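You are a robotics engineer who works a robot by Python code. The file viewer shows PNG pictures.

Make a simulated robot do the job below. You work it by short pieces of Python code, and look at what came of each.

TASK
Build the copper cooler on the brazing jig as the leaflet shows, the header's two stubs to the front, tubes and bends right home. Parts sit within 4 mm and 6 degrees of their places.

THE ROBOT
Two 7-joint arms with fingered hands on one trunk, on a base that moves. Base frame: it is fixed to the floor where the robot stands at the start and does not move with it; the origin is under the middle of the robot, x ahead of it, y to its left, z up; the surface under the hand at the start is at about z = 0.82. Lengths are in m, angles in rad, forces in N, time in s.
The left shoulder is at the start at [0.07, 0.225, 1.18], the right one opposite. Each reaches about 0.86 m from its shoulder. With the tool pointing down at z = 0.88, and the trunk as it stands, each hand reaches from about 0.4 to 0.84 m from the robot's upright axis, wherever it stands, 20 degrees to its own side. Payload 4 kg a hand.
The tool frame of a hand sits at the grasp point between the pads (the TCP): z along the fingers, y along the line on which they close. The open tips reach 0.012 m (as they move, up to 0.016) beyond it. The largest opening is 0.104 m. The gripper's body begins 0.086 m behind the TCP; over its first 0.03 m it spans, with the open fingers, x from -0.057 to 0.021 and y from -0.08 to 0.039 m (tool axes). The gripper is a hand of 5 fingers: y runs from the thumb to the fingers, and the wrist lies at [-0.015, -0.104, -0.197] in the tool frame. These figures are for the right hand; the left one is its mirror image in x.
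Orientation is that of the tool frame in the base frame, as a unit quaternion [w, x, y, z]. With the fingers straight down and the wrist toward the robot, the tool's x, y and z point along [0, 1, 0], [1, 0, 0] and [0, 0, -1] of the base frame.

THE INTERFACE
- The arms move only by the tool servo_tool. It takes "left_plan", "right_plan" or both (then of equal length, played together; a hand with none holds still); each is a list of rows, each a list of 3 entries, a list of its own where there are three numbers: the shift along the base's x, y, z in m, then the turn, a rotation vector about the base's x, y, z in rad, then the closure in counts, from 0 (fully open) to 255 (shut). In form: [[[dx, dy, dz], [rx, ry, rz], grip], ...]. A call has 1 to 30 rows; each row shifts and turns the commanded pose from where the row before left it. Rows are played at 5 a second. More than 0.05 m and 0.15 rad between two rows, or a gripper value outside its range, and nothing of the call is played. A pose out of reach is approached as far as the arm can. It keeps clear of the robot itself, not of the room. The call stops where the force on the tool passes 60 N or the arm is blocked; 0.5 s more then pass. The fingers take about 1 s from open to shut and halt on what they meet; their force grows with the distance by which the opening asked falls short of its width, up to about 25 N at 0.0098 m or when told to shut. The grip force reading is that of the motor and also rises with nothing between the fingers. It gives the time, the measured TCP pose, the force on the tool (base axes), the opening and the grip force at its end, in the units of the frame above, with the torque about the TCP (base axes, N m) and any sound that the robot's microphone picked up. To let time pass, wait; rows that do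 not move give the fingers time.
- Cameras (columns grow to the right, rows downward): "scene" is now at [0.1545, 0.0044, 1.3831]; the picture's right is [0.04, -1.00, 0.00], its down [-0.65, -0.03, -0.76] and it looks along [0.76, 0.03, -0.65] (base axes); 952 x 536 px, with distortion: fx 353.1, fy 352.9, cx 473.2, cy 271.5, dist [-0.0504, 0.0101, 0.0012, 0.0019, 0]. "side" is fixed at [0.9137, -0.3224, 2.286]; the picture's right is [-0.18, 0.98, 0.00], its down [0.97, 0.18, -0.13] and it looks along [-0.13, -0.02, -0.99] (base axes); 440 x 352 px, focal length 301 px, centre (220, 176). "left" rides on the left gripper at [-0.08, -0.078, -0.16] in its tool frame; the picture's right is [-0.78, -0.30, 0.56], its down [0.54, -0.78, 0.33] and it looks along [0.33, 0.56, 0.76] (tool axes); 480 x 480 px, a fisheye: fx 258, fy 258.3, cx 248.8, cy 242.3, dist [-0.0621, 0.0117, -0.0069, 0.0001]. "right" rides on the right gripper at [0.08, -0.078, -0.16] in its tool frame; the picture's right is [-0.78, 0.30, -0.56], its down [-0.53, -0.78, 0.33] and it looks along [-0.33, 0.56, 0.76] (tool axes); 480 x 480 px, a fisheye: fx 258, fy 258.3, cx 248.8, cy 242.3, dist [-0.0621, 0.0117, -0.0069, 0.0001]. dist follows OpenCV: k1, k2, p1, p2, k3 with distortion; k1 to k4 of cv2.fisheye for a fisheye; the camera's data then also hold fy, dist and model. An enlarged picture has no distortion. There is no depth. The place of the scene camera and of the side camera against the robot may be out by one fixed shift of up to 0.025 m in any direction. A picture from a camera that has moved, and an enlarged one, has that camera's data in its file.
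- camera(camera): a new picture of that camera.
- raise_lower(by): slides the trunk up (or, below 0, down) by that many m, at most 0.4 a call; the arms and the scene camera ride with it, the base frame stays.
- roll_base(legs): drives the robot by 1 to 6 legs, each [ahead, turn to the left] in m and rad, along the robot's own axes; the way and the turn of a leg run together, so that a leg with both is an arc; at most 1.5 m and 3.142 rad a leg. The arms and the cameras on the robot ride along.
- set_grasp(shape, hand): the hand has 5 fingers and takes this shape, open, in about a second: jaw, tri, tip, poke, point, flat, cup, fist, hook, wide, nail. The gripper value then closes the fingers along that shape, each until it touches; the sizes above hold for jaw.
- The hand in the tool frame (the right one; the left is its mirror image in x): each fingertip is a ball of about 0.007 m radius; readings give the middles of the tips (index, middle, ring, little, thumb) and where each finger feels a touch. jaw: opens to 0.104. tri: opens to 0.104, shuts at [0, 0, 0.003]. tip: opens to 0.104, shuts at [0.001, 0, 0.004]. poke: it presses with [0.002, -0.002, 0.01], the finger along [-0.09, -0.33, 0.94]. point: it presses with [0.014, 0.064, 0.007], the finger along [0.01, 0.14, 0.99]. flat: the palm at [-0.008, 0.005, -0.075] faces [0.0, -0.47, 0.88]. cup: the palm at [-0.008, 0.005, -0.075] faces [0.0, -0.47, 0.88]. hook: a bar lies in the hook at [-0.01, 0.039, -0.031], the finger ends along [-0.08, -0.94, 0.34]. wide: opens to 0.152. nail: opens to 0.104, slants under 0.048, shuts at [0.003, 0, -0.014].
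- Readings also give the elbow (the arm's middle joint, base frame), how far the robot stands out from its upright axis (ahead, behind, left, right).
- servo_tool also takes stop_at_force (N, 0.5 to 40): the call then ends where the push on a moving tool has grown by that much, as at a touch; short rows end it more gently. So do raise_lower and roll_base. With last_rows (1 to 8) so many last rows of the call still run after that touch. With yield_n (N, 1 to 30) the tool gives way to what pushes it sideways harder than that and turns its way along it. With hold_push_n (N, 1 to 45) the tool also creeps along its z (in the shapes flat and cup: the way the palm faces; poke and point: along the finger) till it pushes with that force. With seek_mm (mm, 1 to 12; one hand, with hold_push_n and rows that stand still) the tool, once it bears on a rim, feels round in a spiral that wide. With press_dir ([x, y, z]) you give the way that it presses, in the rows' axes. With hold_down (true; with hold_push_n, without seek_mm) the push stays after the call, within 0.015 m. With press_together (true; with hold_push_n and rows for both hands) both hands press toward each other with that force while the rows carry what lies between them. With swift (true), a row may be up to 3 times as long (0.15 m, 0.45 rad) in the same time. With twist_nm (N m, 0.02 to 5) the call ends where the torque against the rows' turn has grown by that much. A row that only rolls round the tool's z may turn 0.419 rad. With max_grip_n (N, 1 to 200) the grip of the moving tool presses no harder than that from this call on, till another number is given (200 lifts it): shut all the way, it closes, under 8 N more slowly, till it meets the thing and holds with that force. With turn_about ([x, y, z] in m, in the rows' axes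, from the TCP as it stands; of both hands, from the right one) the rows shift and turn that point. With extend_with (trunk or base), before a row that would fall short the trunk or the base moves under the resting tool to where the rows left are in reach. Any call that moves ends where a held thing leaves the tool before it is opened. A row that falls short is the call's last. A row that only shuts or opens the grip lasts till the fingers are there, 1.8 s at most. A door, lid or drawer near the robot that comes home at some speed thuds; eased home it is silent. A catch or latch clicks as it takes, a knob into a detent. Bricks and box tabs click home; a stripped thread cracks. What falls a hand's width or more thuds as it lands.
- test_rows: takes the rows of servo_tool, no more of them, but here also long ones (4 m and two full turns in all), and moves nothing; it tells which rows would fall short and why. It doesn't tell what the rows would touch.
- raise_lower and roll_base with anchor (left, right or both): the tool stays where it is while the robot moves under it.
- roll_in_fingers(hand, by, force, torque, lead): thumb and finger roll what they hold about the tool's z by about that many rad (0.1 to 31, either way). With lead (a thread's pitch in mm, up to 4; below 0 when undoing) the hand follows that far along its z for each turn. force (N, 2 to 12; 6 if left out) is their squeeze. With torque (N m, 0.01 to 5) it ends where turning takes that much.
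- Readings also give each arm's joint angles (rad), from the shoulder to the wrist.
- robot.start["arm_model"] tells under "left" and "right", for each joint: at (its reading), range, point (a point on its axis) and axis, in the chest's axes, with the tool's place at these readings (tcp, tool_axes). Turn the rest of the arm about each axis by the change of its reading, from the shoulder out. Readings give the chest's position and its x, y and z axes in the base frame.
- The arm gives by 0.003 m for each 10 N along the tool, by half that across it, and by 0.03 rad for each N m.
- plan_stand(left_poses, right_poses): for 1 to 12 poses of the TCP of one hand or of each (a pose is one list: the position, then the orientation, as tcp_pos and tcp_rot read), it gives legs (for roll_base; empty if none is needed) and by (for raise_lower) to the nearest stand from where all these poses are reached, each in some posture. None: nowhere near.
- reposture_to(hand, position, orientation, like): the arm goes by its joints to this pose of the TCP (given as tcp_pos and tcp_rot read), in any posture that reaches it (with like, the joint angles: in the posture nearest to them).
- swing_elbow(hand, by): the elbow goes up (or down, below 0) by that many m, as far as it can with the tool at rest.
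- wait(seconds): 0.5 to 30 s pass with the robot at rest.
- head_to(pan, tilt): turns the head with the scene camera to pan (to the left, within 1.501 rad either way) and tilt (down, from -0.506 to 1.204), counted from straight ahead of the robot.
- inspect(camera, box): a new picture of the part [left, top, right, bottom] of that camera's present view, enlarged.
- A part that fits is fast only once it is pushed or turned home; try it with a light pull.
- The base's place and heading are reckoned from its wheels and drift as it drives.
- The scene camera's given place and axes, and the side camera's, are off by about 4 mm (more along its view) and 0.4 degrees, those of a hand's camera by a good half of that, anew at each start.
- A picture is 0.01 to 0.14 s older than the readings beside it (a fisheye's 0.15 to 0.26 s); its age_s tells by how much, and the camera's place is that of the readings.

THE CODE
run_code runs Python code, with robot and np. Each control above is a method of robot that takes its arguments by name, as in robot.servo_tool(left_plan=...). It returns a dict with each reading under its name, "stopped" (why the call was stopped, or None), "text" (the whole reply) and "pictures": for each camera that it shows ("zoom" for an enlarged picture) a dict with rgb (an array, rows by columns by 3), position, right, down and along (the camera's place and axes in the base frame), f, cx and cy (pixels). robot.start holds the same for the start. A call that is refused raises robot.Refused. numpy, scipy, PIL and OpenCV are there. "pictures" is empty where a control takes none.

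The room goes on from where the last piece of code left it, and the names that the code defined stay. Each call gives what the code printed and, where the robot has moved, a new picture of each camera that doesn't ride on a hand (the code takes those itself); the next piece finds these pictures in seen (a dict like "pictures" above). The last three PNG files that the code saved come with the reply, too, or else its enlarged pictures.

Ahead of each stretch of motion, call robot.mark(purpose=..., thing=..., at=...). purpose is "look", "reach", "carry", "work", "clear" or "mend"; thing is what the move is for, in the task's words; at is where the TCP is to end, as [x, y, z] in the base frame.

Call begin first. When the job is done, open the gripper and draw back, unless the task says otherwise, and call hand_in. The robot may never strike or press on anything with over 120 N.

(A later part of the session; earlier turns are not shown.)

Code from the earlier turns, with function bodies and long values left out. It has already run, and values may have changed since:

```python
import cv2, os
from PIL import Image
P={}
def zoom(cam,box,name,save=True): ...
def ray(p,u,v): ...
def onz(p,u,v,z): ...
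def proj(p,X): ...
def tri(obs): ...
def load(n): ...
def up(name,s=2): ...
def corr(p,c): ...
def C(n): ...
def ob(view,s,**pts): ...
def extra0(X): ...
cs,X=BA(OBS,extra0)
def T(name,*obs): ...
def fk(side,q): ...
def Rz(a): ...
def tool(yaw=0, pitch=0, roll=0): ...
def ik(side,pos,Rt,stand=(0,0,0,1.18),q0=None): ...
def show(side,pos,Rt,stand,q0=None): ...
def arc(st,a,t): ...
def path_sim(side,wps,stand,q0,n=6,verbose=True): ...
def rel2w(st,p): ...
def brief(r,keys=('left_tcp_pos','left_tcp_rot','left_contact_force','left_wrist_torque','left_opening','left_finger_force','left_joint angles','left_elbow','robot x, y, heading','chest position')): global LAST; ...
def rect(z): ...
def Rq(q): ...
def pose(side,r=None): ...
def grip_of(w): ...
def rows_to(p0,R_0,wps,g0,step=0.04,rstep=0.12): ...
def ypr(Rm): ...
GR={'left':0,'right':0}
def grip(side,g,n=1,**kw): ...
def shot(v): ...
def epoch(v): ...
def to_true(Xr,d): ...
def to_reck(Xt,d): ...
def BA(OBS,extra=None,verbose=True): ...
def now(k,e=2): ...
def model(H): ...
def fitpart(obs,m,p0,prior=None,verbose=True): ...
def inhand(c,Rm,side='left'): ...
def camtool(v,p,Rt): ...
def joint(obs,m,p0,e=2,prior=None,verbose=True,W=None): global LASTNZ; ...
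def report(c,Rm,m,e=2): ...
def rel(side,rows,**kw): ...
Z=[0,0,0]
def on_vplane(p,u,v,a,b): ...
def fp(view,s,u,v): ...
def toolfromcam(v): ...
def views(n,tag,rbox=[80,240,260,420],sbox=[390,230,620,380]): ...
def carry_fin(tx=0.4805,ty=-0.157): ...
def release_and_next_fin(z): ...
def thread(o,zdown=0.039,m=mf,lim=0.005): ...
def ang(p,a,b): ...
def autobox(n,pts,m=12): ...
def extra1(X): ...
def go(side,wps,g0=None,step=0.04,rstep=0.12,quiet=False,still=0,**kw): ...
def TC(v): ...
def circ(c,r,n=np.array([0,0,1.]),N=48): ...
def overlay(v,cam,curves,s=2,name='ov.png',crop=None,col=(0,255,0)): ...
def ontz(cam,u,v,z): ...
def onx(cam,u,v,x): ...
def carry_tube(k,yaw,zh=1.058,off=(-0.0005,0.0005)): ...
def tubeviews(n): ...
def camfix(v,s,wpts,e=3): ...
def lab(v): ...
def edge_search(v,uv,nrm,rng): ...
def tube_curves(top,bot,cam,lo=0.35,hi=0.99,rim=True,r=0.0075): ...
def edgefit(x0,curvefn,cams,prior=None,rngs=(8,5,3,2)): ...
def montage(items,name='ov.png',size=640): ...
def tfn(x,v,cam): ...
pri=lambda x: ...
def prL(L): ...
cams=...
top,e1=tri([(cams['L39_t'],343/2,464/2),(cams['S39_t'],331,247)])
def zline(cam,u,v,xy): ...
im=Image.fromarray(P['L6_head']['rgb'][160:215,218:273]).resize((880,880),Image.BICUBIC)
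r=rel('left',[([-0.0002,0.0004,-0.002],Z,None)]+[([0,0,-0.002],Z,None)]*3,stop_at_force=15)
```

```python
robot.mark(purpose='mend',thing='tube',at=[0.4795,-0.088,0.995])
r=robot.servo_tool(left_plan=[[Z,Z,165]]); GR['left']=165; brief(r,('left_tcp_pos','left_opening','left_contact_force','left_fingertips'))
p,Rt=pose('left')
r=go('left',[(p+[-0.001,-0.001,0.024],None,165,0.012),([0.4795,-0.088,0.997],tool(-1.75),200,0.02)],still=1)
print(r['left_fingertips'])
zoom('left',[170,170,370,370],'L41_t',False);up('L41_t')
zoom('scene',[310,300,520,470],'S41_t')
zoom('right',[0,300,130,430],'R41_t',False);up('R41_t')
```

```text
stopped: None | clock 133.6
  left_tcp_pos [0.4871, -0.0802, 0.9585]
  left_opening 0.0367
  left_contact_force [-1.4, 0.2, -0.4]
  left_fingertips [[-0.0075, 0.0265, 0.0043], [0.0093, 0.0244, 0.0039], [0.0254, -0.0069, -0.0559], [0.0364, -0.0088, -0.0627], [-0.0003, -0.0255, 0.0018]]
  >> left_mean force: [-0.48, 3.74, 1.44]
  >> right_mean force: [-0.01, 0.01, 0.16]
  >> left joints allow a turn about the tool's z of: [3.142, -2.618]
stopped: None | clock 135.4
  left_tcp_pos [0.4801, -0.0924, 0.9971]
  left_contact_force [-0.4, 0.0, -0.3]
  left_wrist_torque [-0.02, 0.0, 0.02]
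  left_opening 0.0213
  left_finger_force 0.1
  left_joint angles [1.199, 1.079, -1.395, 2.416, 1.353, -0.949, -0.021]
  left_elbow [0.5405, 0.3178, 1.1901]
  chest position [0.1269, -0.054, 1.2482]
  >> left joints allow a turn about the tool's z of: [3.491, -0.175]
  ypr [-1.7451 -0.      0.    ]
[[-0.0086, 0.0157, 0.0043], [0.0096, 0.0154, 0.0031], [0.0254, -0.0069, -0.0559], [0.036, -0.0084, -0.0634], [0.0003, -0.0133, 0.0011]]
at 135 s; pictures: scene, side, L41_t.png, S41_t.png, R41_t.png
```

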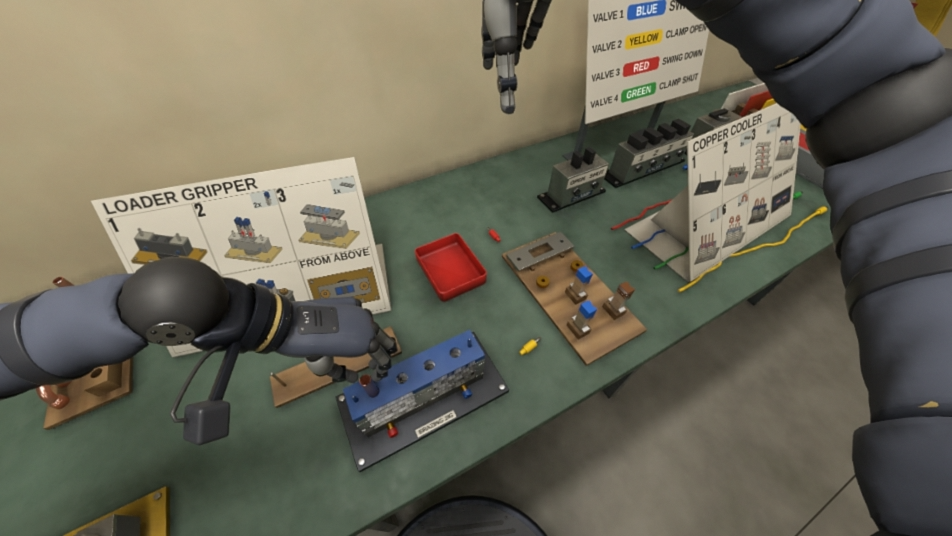

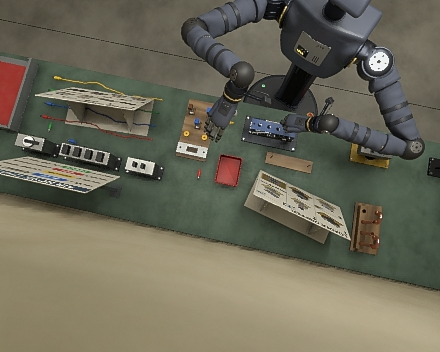

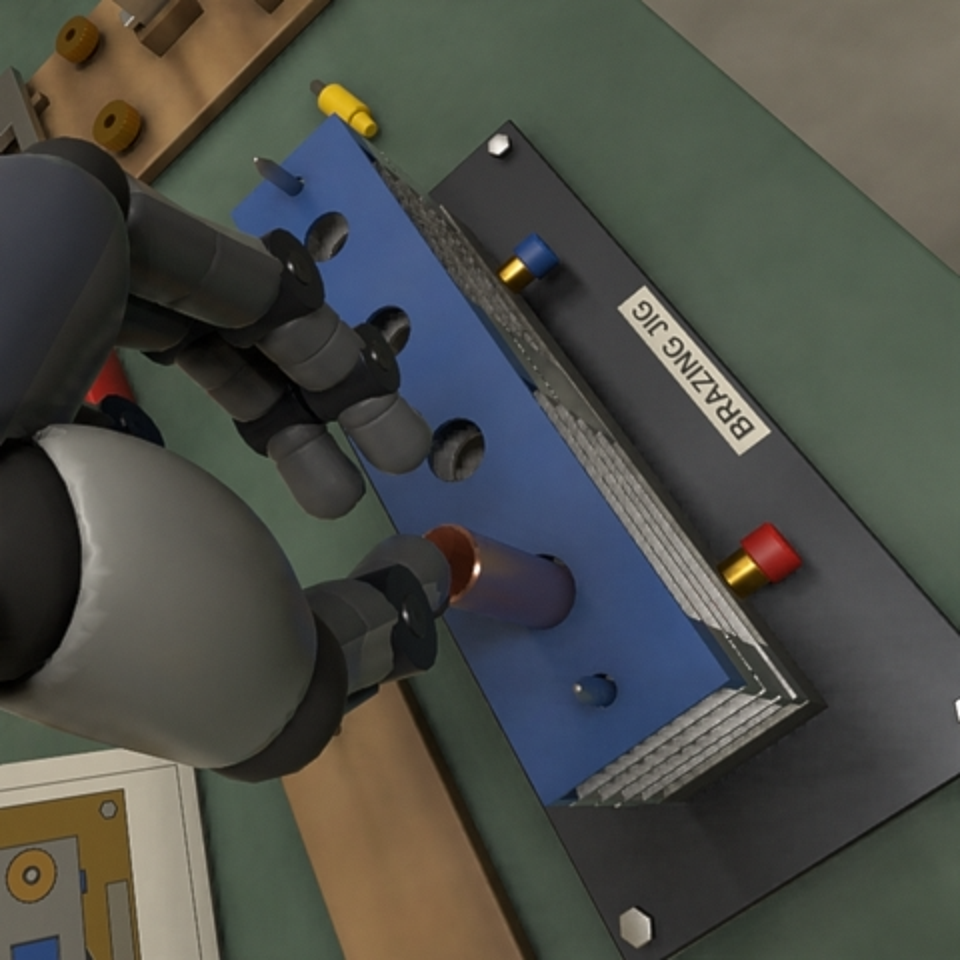

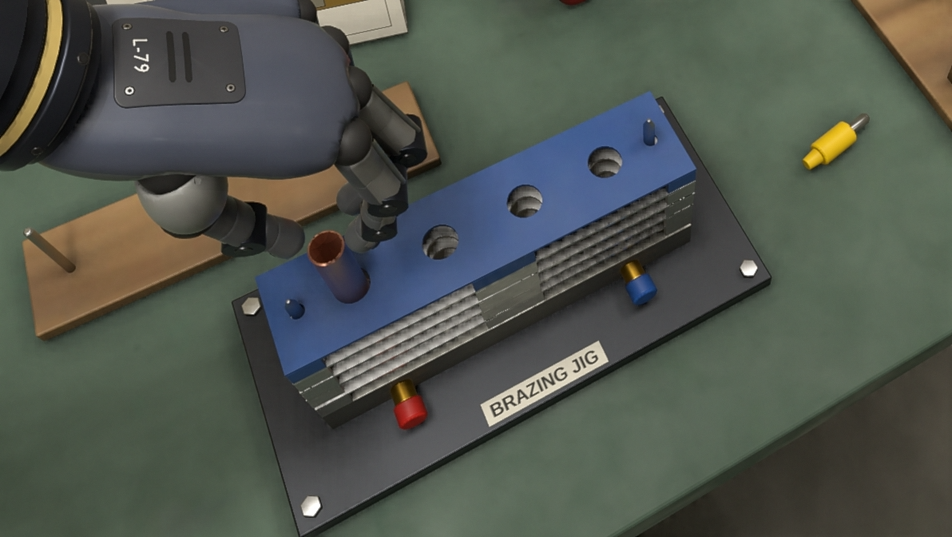

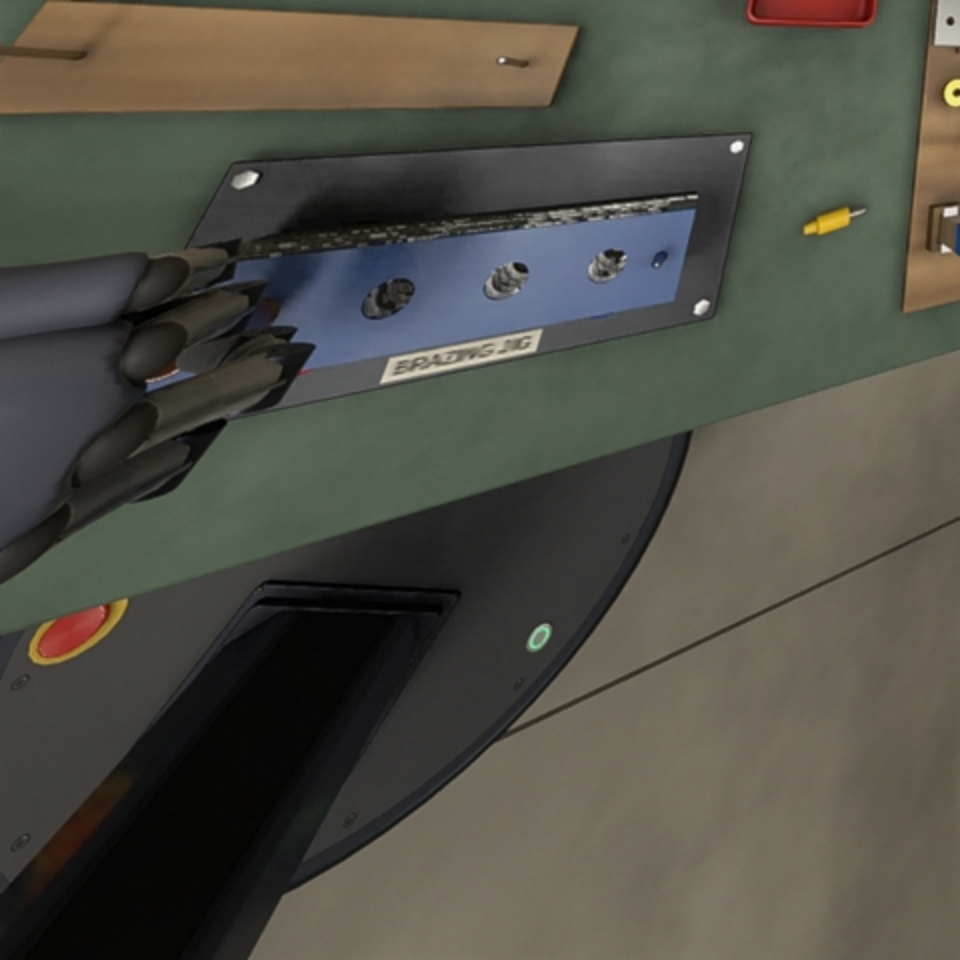

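```python
def tubetop(v,uv,k,s=1,wp=None):
    cam=camfix(v,s,wp); return zline(cam,uv[0]/s,uv[1]/s,now(k,3))
SB=dict(bFL=(311.5,505.5),bFR=(749,268.5),bBL=(251.5,305.5),tipL=(289.5,299.5),tipR=(649,120))
print('before',tubetop('S41_t',(326.5,248.5),'c1',1,SB))
robot.mark(purpose='work',thing='tube',at=[0.4795,-0.087,0.983])
r=rel('left',[([-0.0002,0.0025,-0.003],Z,230),([-0.0002,0.0025,-0.003],Z,252)]+[([0,0,-0.003],Z,252)]*6,stop_at_force=20)
print(r['left_fingertips'],r['left_finger_force'])
zoom('left',[170,170,370,370],'L42_t',False);up('L42_t')
zoom('scene',[310,300,520,470],'S42_t')
```

```text
cam S41_t rms 0.59 [ 0.9577 -1.0204 -0.9425 -0.2399  1.4687 -1.4686]
before [ 0.4793 -0.0875  0.9729]
stopped: stopped in row 8 (left hand): the force on the tool changed by as much as was asked; the commanded pose now lies on the row's line, as far along as the tool got | clock 137.7
  left_tcp_pos [0.4788, -0.0855, 0.9821]
  left_contact_force [-0.3, 4.1, 4.3]
  left_wrist_torque [0.04, -0.03, 0.04]
  left_opening 0.0
  >> left joints allow a turn about the tool's z of: [3.665, -0.175]
  >> stopped in row 8 (left hand): the force on the tool changed by as much as was asked; the commanded pose now lies on the row's line, as far along as the tool got
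  ypr [-1.7431 -0.      0.    ]
[[-0.0095, 0.0001, 0.0026], [0.0086, -0.0031, 0.0017], [0.0247, -0.0053, -0.064], [0.0372, -0.0068, -0.0697], [-0.0007, 0.0022, -0.0007]] 12.7
at 138 s; pictures: scene, side, L42_t.png, S42_t.png
```

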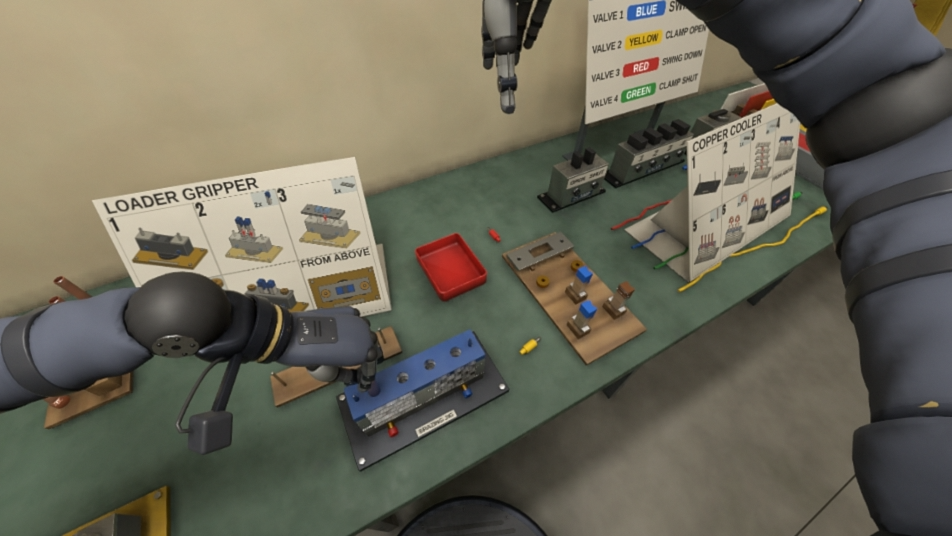

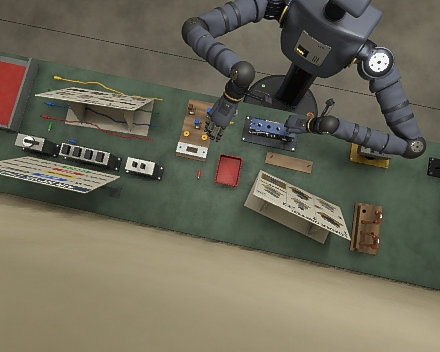

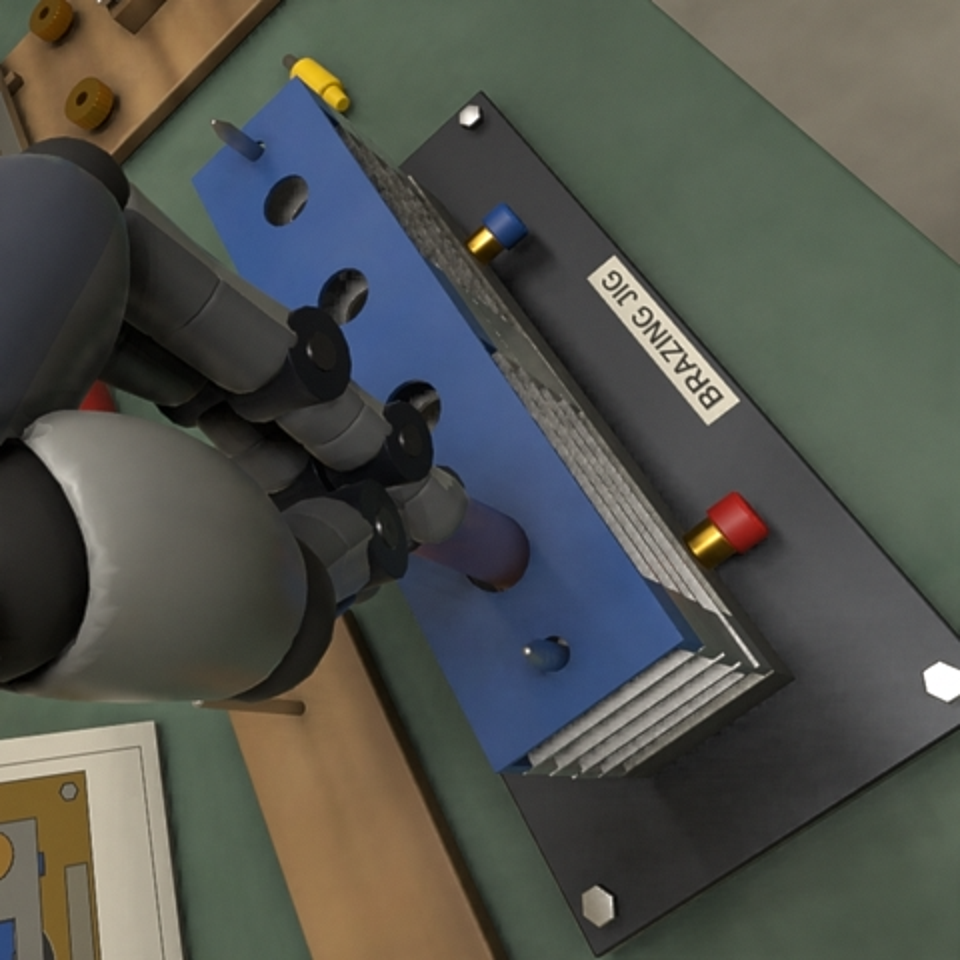

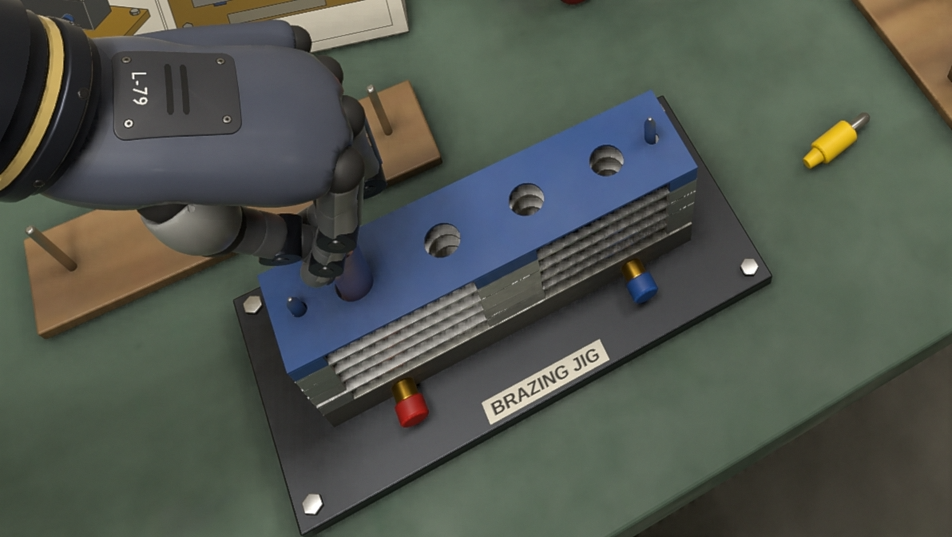

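```python
z2=P['S2_leafb']
c=proj(z2,[np.array(P['S2']['position'])+ray(P['S2'],u,v)[1] for u,v in [(546,289),(685,208),(706,333),(588,444)]])
H=cv2.getPerspectiveTransform(np.float32(c),np.float32([[20,20],[1380,20],[1380,980],[20,980]]))
S_=np.array([[2.5,0,-2.5*390],[0,2.5,-2.5*620],[0,0,1]])
Image.fromarray(cv2.warpPerspective(z2['rgb'],S_@H,(1600,780),flags=cv2.INTER_CUBIC)).save('a.png')
```

```text
at 138 s; pictures: a.png
```

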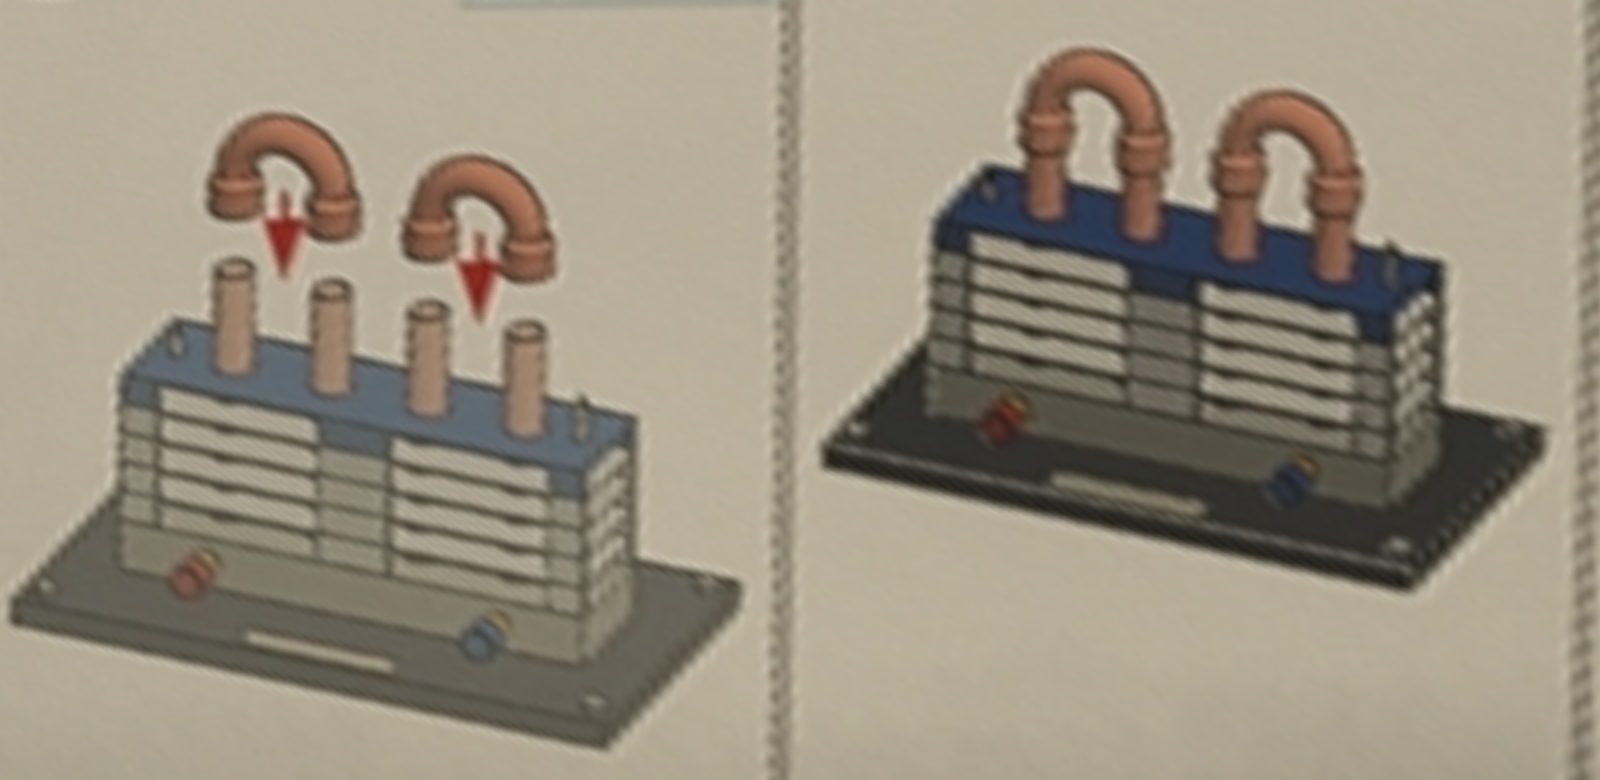

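```python
def reach_tube(k,yaw,g=165):
    p,Rt=pose('left'); t=now(k,3)+np.array([0.002,-0.001,0]); y0=ypr(Rt)[0]
    robot.mark(purpose='reach',thing='tube',at=[t[0],t[1],0.952])
    return go('left',[([p[0],p[1],max(p[2]+0.012,0.992)],None,min(GR['left'],215) if GR['left']>215 else None,0.02),([p[0]+0.04,p[1]+0.02,1.02],tool(y0+0.05),g),([0.60,0.05,1.035],tool(0.7*y0+0.3*yaw),g,0.045),([t[0]-0.035,t[1]-0.03,1.02],tool(yaw),g,0.045),([t[0],t[1],0.985],tool(yaw),g,0.02)],still=1,rstep=0.14)
r=reach_tube('t2',-0.55)
print(r['left_fingertips'])
zoom('left',[170,170,370,370],'L43_t',False);up('L43_t')
zoom('scene',[310,300,520,470],'S43_t')
```

```text
stopped: None | clock 142.2
  left_tcp_pos [0.8246, 0.3354, 0.9806]
  left_contact_force [-0.4, -0.1, -0.1]
  left_wrist_torque [0.0, -0.01, 0.0]
  left_opening 0.0365
  left_finger_force 0.0
  left_joint angles [1.129, 1.534, -1.339, 1.232, 2.0, -0.808, -0.639]
  left_elbow [0.4387, 0.4148, 1.2438]
  chest position [0.1277, -0.0538, 1.2493]
  >> left joints allow a turn about the tool's z of: [0.873, -2.967]
  ypr [-0.5558 -0.      0.    ]
[[-0.0087, 0.0264, 0.0048], [0.0093, 0.0262, 0.0043], [0.0252, -0.007, -0.0561], [0.0358, -0.0082, -0.0625], [-0.0006, -0.0265, 0.0032]]
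at 142 s; pictures: scene, side, L43_t.png, S43_t.png
```

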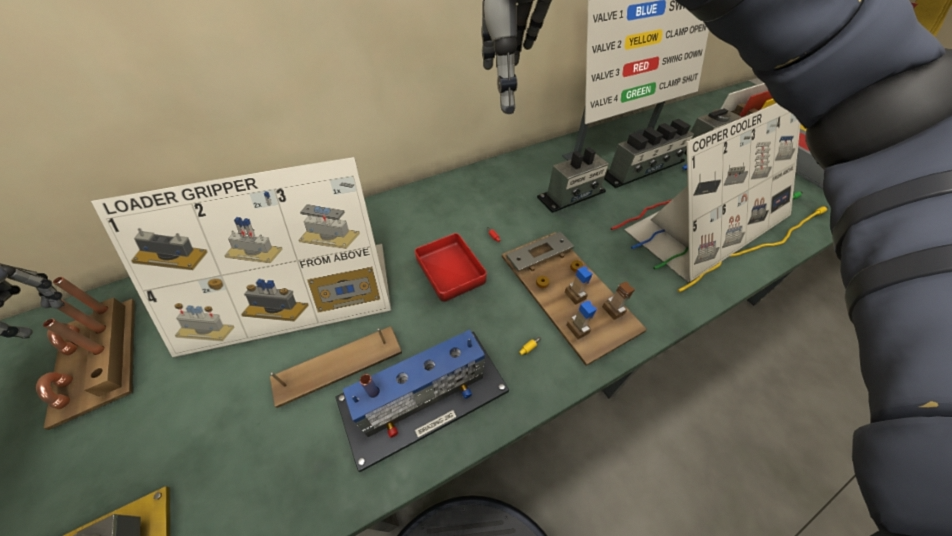

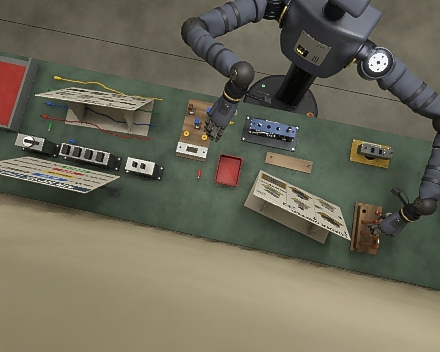

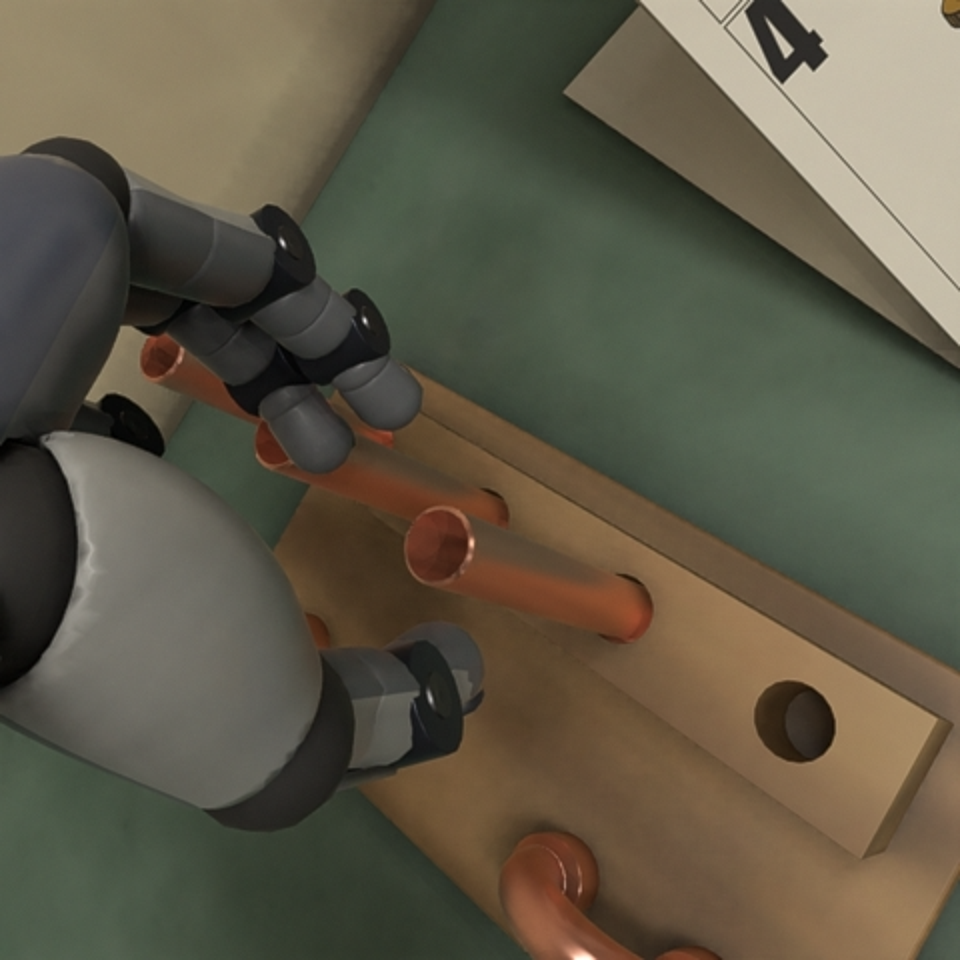

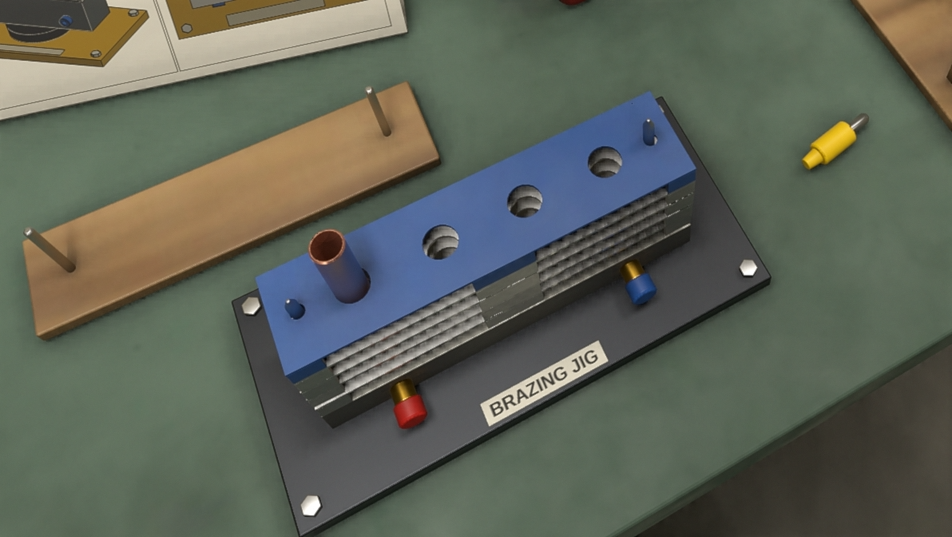

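```python
def tube_in_tool(v,uv,huv=None):
    pc,Rc=toolfromcam(v); p,Rt=pose('left'); zt=(pc[2]+p[2])/2-0.9615; tc=TC(v)
    t=onz(tc,uv[0]/2,uv[1]/2,zt)
    x=edgefit(np.r_[t],lambda x,v_,cam:[circ(x[:3],0.0079,N=40)],{v:tc},prior=lambda x:np.array([(x[2]-zt)/0.001]),rngs=(2,1.5))
    print('tool',t,x,'pc',pc,p)
    if huv: print('hole',onz(tc,huv[0]/2,huv[1]/2,zt+0.1015))
    return t,Rc
t,Rc=tube_in_tool('L43_t',(440,545.5),(621,608))
cam=camfix('S43_t',1,dict(bFL=(311.5,505),bFR=(748.5,268),bBL=(251.5,305),tipL=(289,299),tipR=(649,120),fpL=(29,232),fpR=(369.5,90)) if False else dict(bFL=(311.5,505),bFR=(748.5,268),bBL=(251.5,305),tipL=(289,299),tipR=(649,120)))
cam0=camfix('S36_t',1,dict(bFL=(313,506.5),bFR=(748.5,269.5),bBL=(252,306.5),tipL=(289.5,300.5),tipR=(649,122)))
for k,a,b in (('c2',(441,242),(440,245)),('c3',(525,201),(524,204)),('c4',(605,162),(604,164.5))): print(k,onz(cam,*a,0.926)-onz(cam0,*b,0.926))
print('tube1 top',zline(cam,327.5,246.5,now('c1',3)),onz(cam,327.5,246.5,0.973))
zoom('right',[0,320,120,410],'R43_t',False);up('R43_t',3)
```

```text
edge fit median |r| 0.10
tool [-0.0001 -0.0004  0.0201] [-0.0004 -0.0009  0.0186] pc [0.8238 0.3371 0.9826] [0.8246 0.3354 0.9806]
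hole [0.0005 0.0002 0.1216]
 cam S43_t rms 0.56 [ 0.466  -1.189  -1.3316 -0.2487  1.156  -1.2638]
 cam S36_t rms 0.82 [ 0.2685 -1.145  -0.9979  0.0109  1.1627 -0.9891]
c2 [ 0.0002 -0.0008  0.    ]
c3 [ 0.0002 -0.0008  0.    ]
c4 [ 0.     -0.0007  0.    ]
tube1 top [ 0.4794 -0.0883  0.9735] [ 0.4797 -0.0882  0.973 ]
at 142 s; pictures: R43_t.png
```

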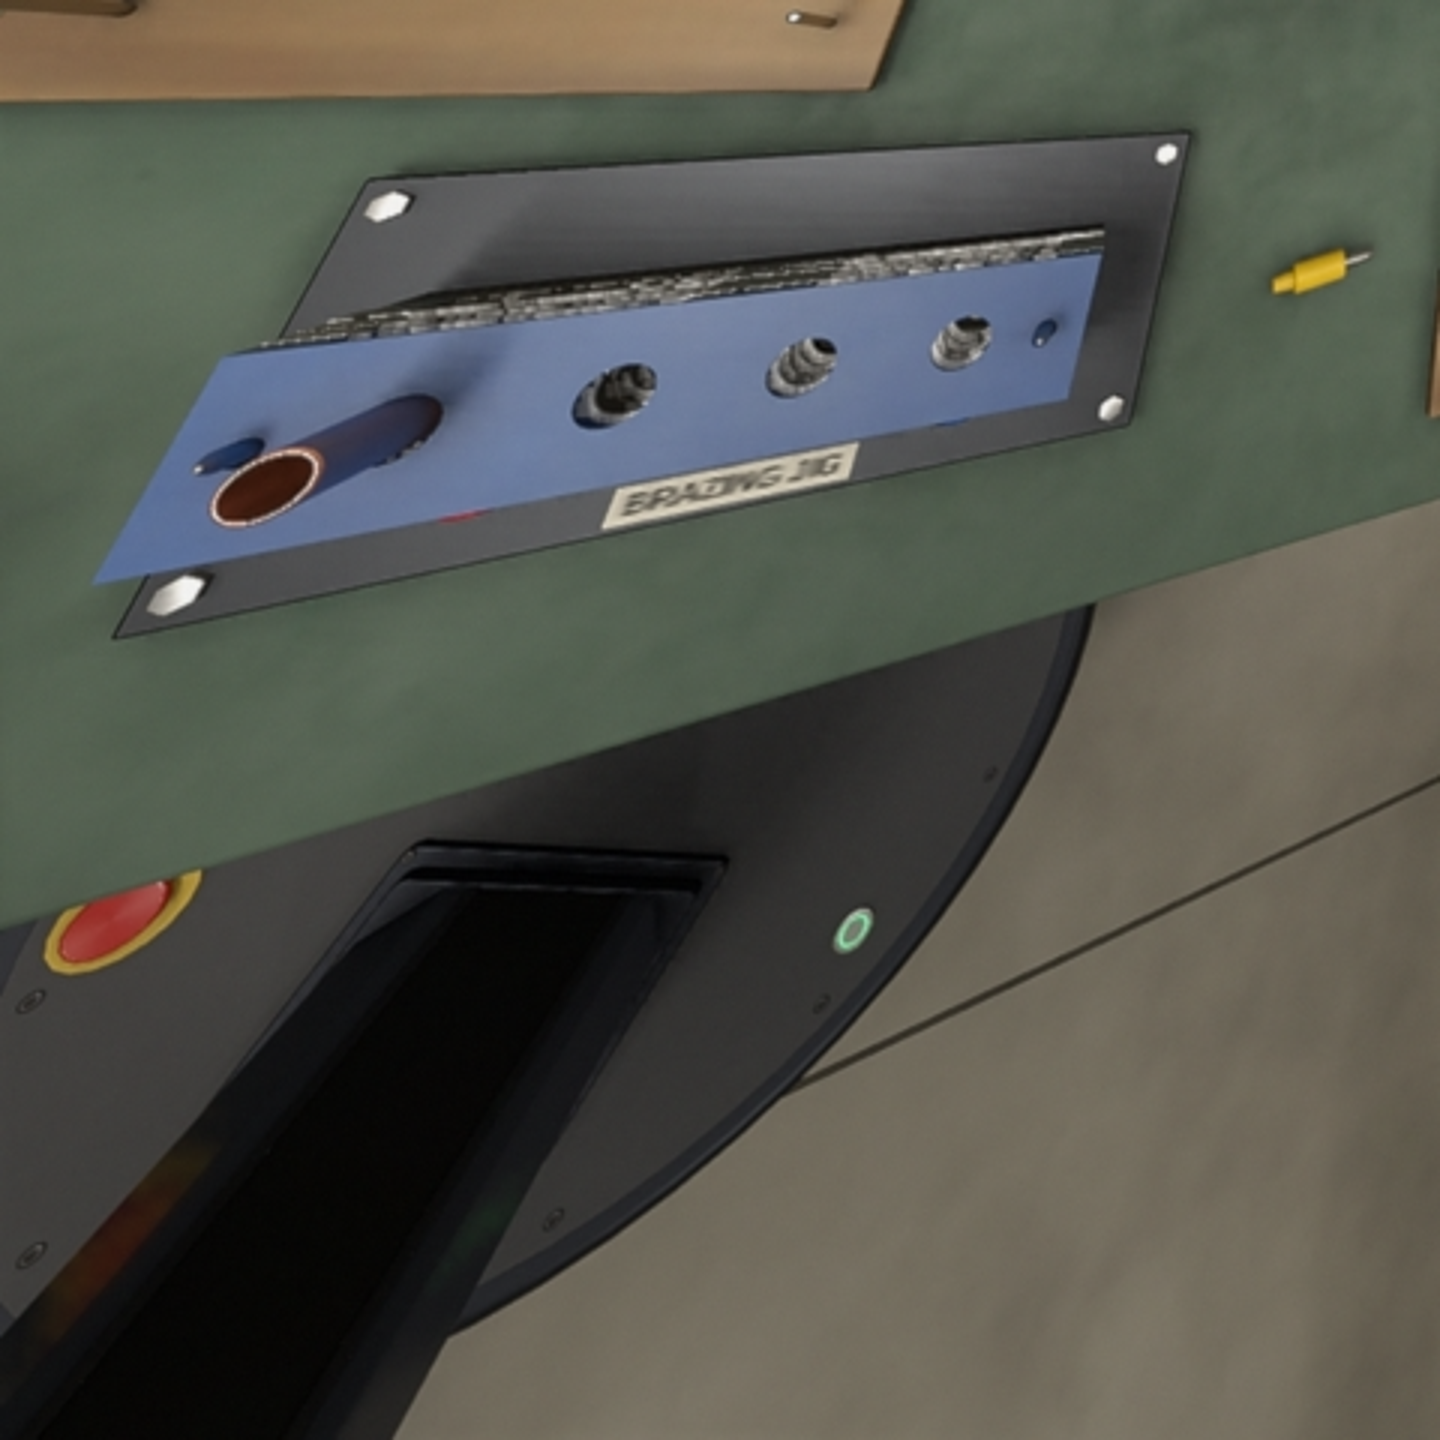

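```python
for k in ('c1','c2','c3','c4','cFL','cFR','cBL','cBR'): X[k]=X[k]+np.array([0.0002,-0.0008,0])
d=Rc@np.array([-0.0002,-0.0017,0])
r=rel('left',[([d[0],d[1],-0.011],Z,168),([0,0,-0.011],Z,170),([0,0,-0.008],Z,175)])
r=grip('left',222,max_grip_n=10)
zoom('left',[170,170,370,370],'L44_t',False);up('L44_t')
```

```text
stopped: None | clock 143.2
  left_tcp_pos [0.8226, 0.3373, 0.9512]
  left_contact_force [-0.1, 0.4, 0.2]
  left_wrist_torque [0.01, 0.0, -0.01]
  left_opening 0.0322
  >> left joints allow a turn about the tool's z of: [0.873, -2.967]
  ypr [-0.5558 -0.      0.    ]
stopped: None | clock 144.5
  left_tcp_pos [0.8233, 0.3356, 0.9516]
  left_contact_force [0.1, -0.4, 0.0]
  left_wrist_torque [-0.03, 0.0, -0.01]
  left_opening 0.0146
  left_finger_force 6.0
  left_fingertips [[-0.0088, 0.0119, 0.0032], [0.0095, 0.012, 0.0035], [0.0254, -0.0071, -0.0583], [0.0355, -0.0077, -0.0634], [-0.0006, -0.0117, 0.0015]]
  >> left_mean force: [0.07, 0.12, 0.33]
  >> left_touch: [[-0.0054, 0.0087, 0.0028], [0.005, 0.0071, 0.0022], -, -, [0.0004, -0.0065, 0.002]]
  >> right_mean force: [-0.2, -0.1, -0.23]
  >> left joints allow a turn about the tool's z of: [0.873, -2.967]
  ypr [-0.5558 -0.      0.    ]
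at 144 s; pictures: scene, side, L44_t.png
```

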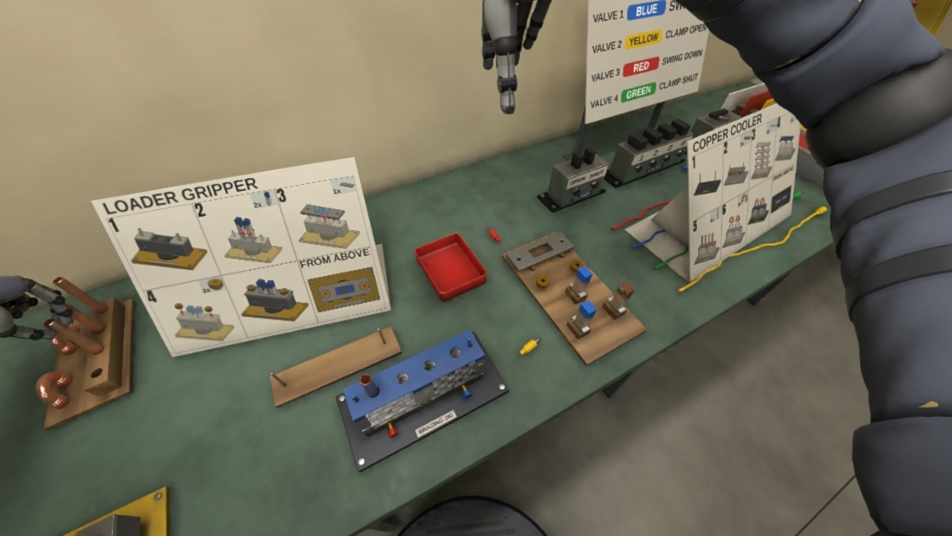

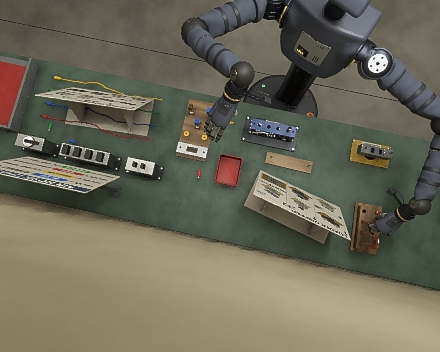

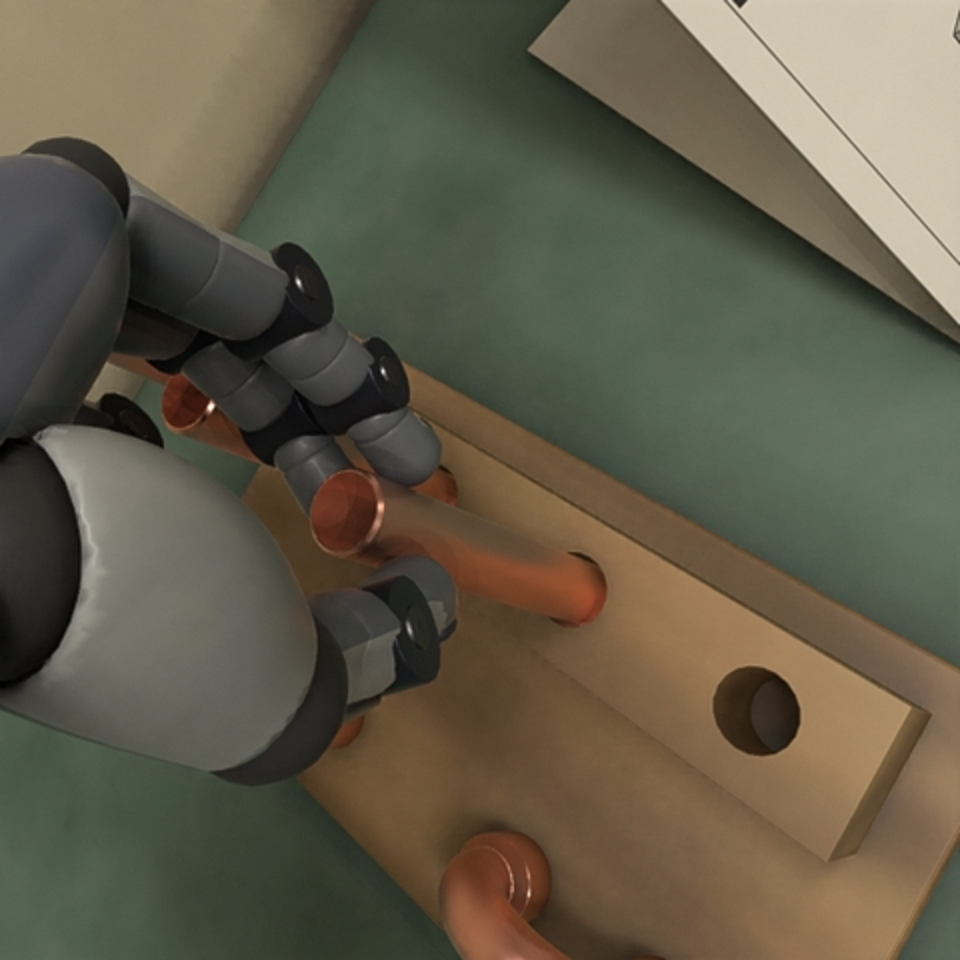

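```python
def carry_tube(k,yaw,zh=1.055,off=(0.0,0.001)):
    p,Rt=pose('left'); c=now(k,3); Rg=tool(yaw); t=np.array([c[0],c[1],zh])-Rg@np.array([off[0],off[1],0])
    robot.mark(purpose='carry',thing='tube',at=[c[0],c[1],0.963])
    y0=ypr(Rt)[0]
    return go('left',[(p+[0,0,0.012],None,None,0.006),(p+[0,0,0.045],None,None,0.017),([p[0]-0.07,0.28,1.055],tool(0.8*y0+0.2*yaw),None),([0.56,c[1]+0.03,1.072],tool(yaw+0.1),None,0.045),(t+[0.012,0.004,0.004],Rg,None,0.035),(t,Rg,None)],still=2,rstep=0.14)
r=carry_tube('c2',-1.38)
print(r['left_fingertips'])
tubeviews(45)
```

```text
stopped: stopped in row 6 (left hand): the held thing left the tool; the commanded pose is now the measured one | clock 146.1
  left_tcp_pos [0.8118, 0.3259, 1.0065]
  left_contact_force [1.0, 0.0, -0.2]
  left_wrist_torque [-0.02, 0.01, 0.02]
  left_opening 0.0115
  left_finger_force 0.0
  left_joint angles [1.126, 1.593, -1.278, 1.337, 1.953, -0.853, -0.585]
  left_elbow [0.4251, 0.4224, 1.2494]
  chest position [0.1299, -0.0535, 1.2492]
  >> left joints allow a turn about the tool's z of: [1.047, -3.316]
  >> stopped in row 6 (left hand): the held thing left the tool; the commanded pose is now the measured one
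  ypr [-0.5871 -0.0008  0.0027]
[[-0.0091, 0.0142, 0.0044], [0.0087, 0.014, 0.0041], [0.0231, -0.008, -0.0562], [0.0363, -0.0094, -0.0621], [0.0006, -0.0146, 0.0038]]
at 146 s; pictures: scene, side, L45_t.png, S45_t.png, R45_t.png
```

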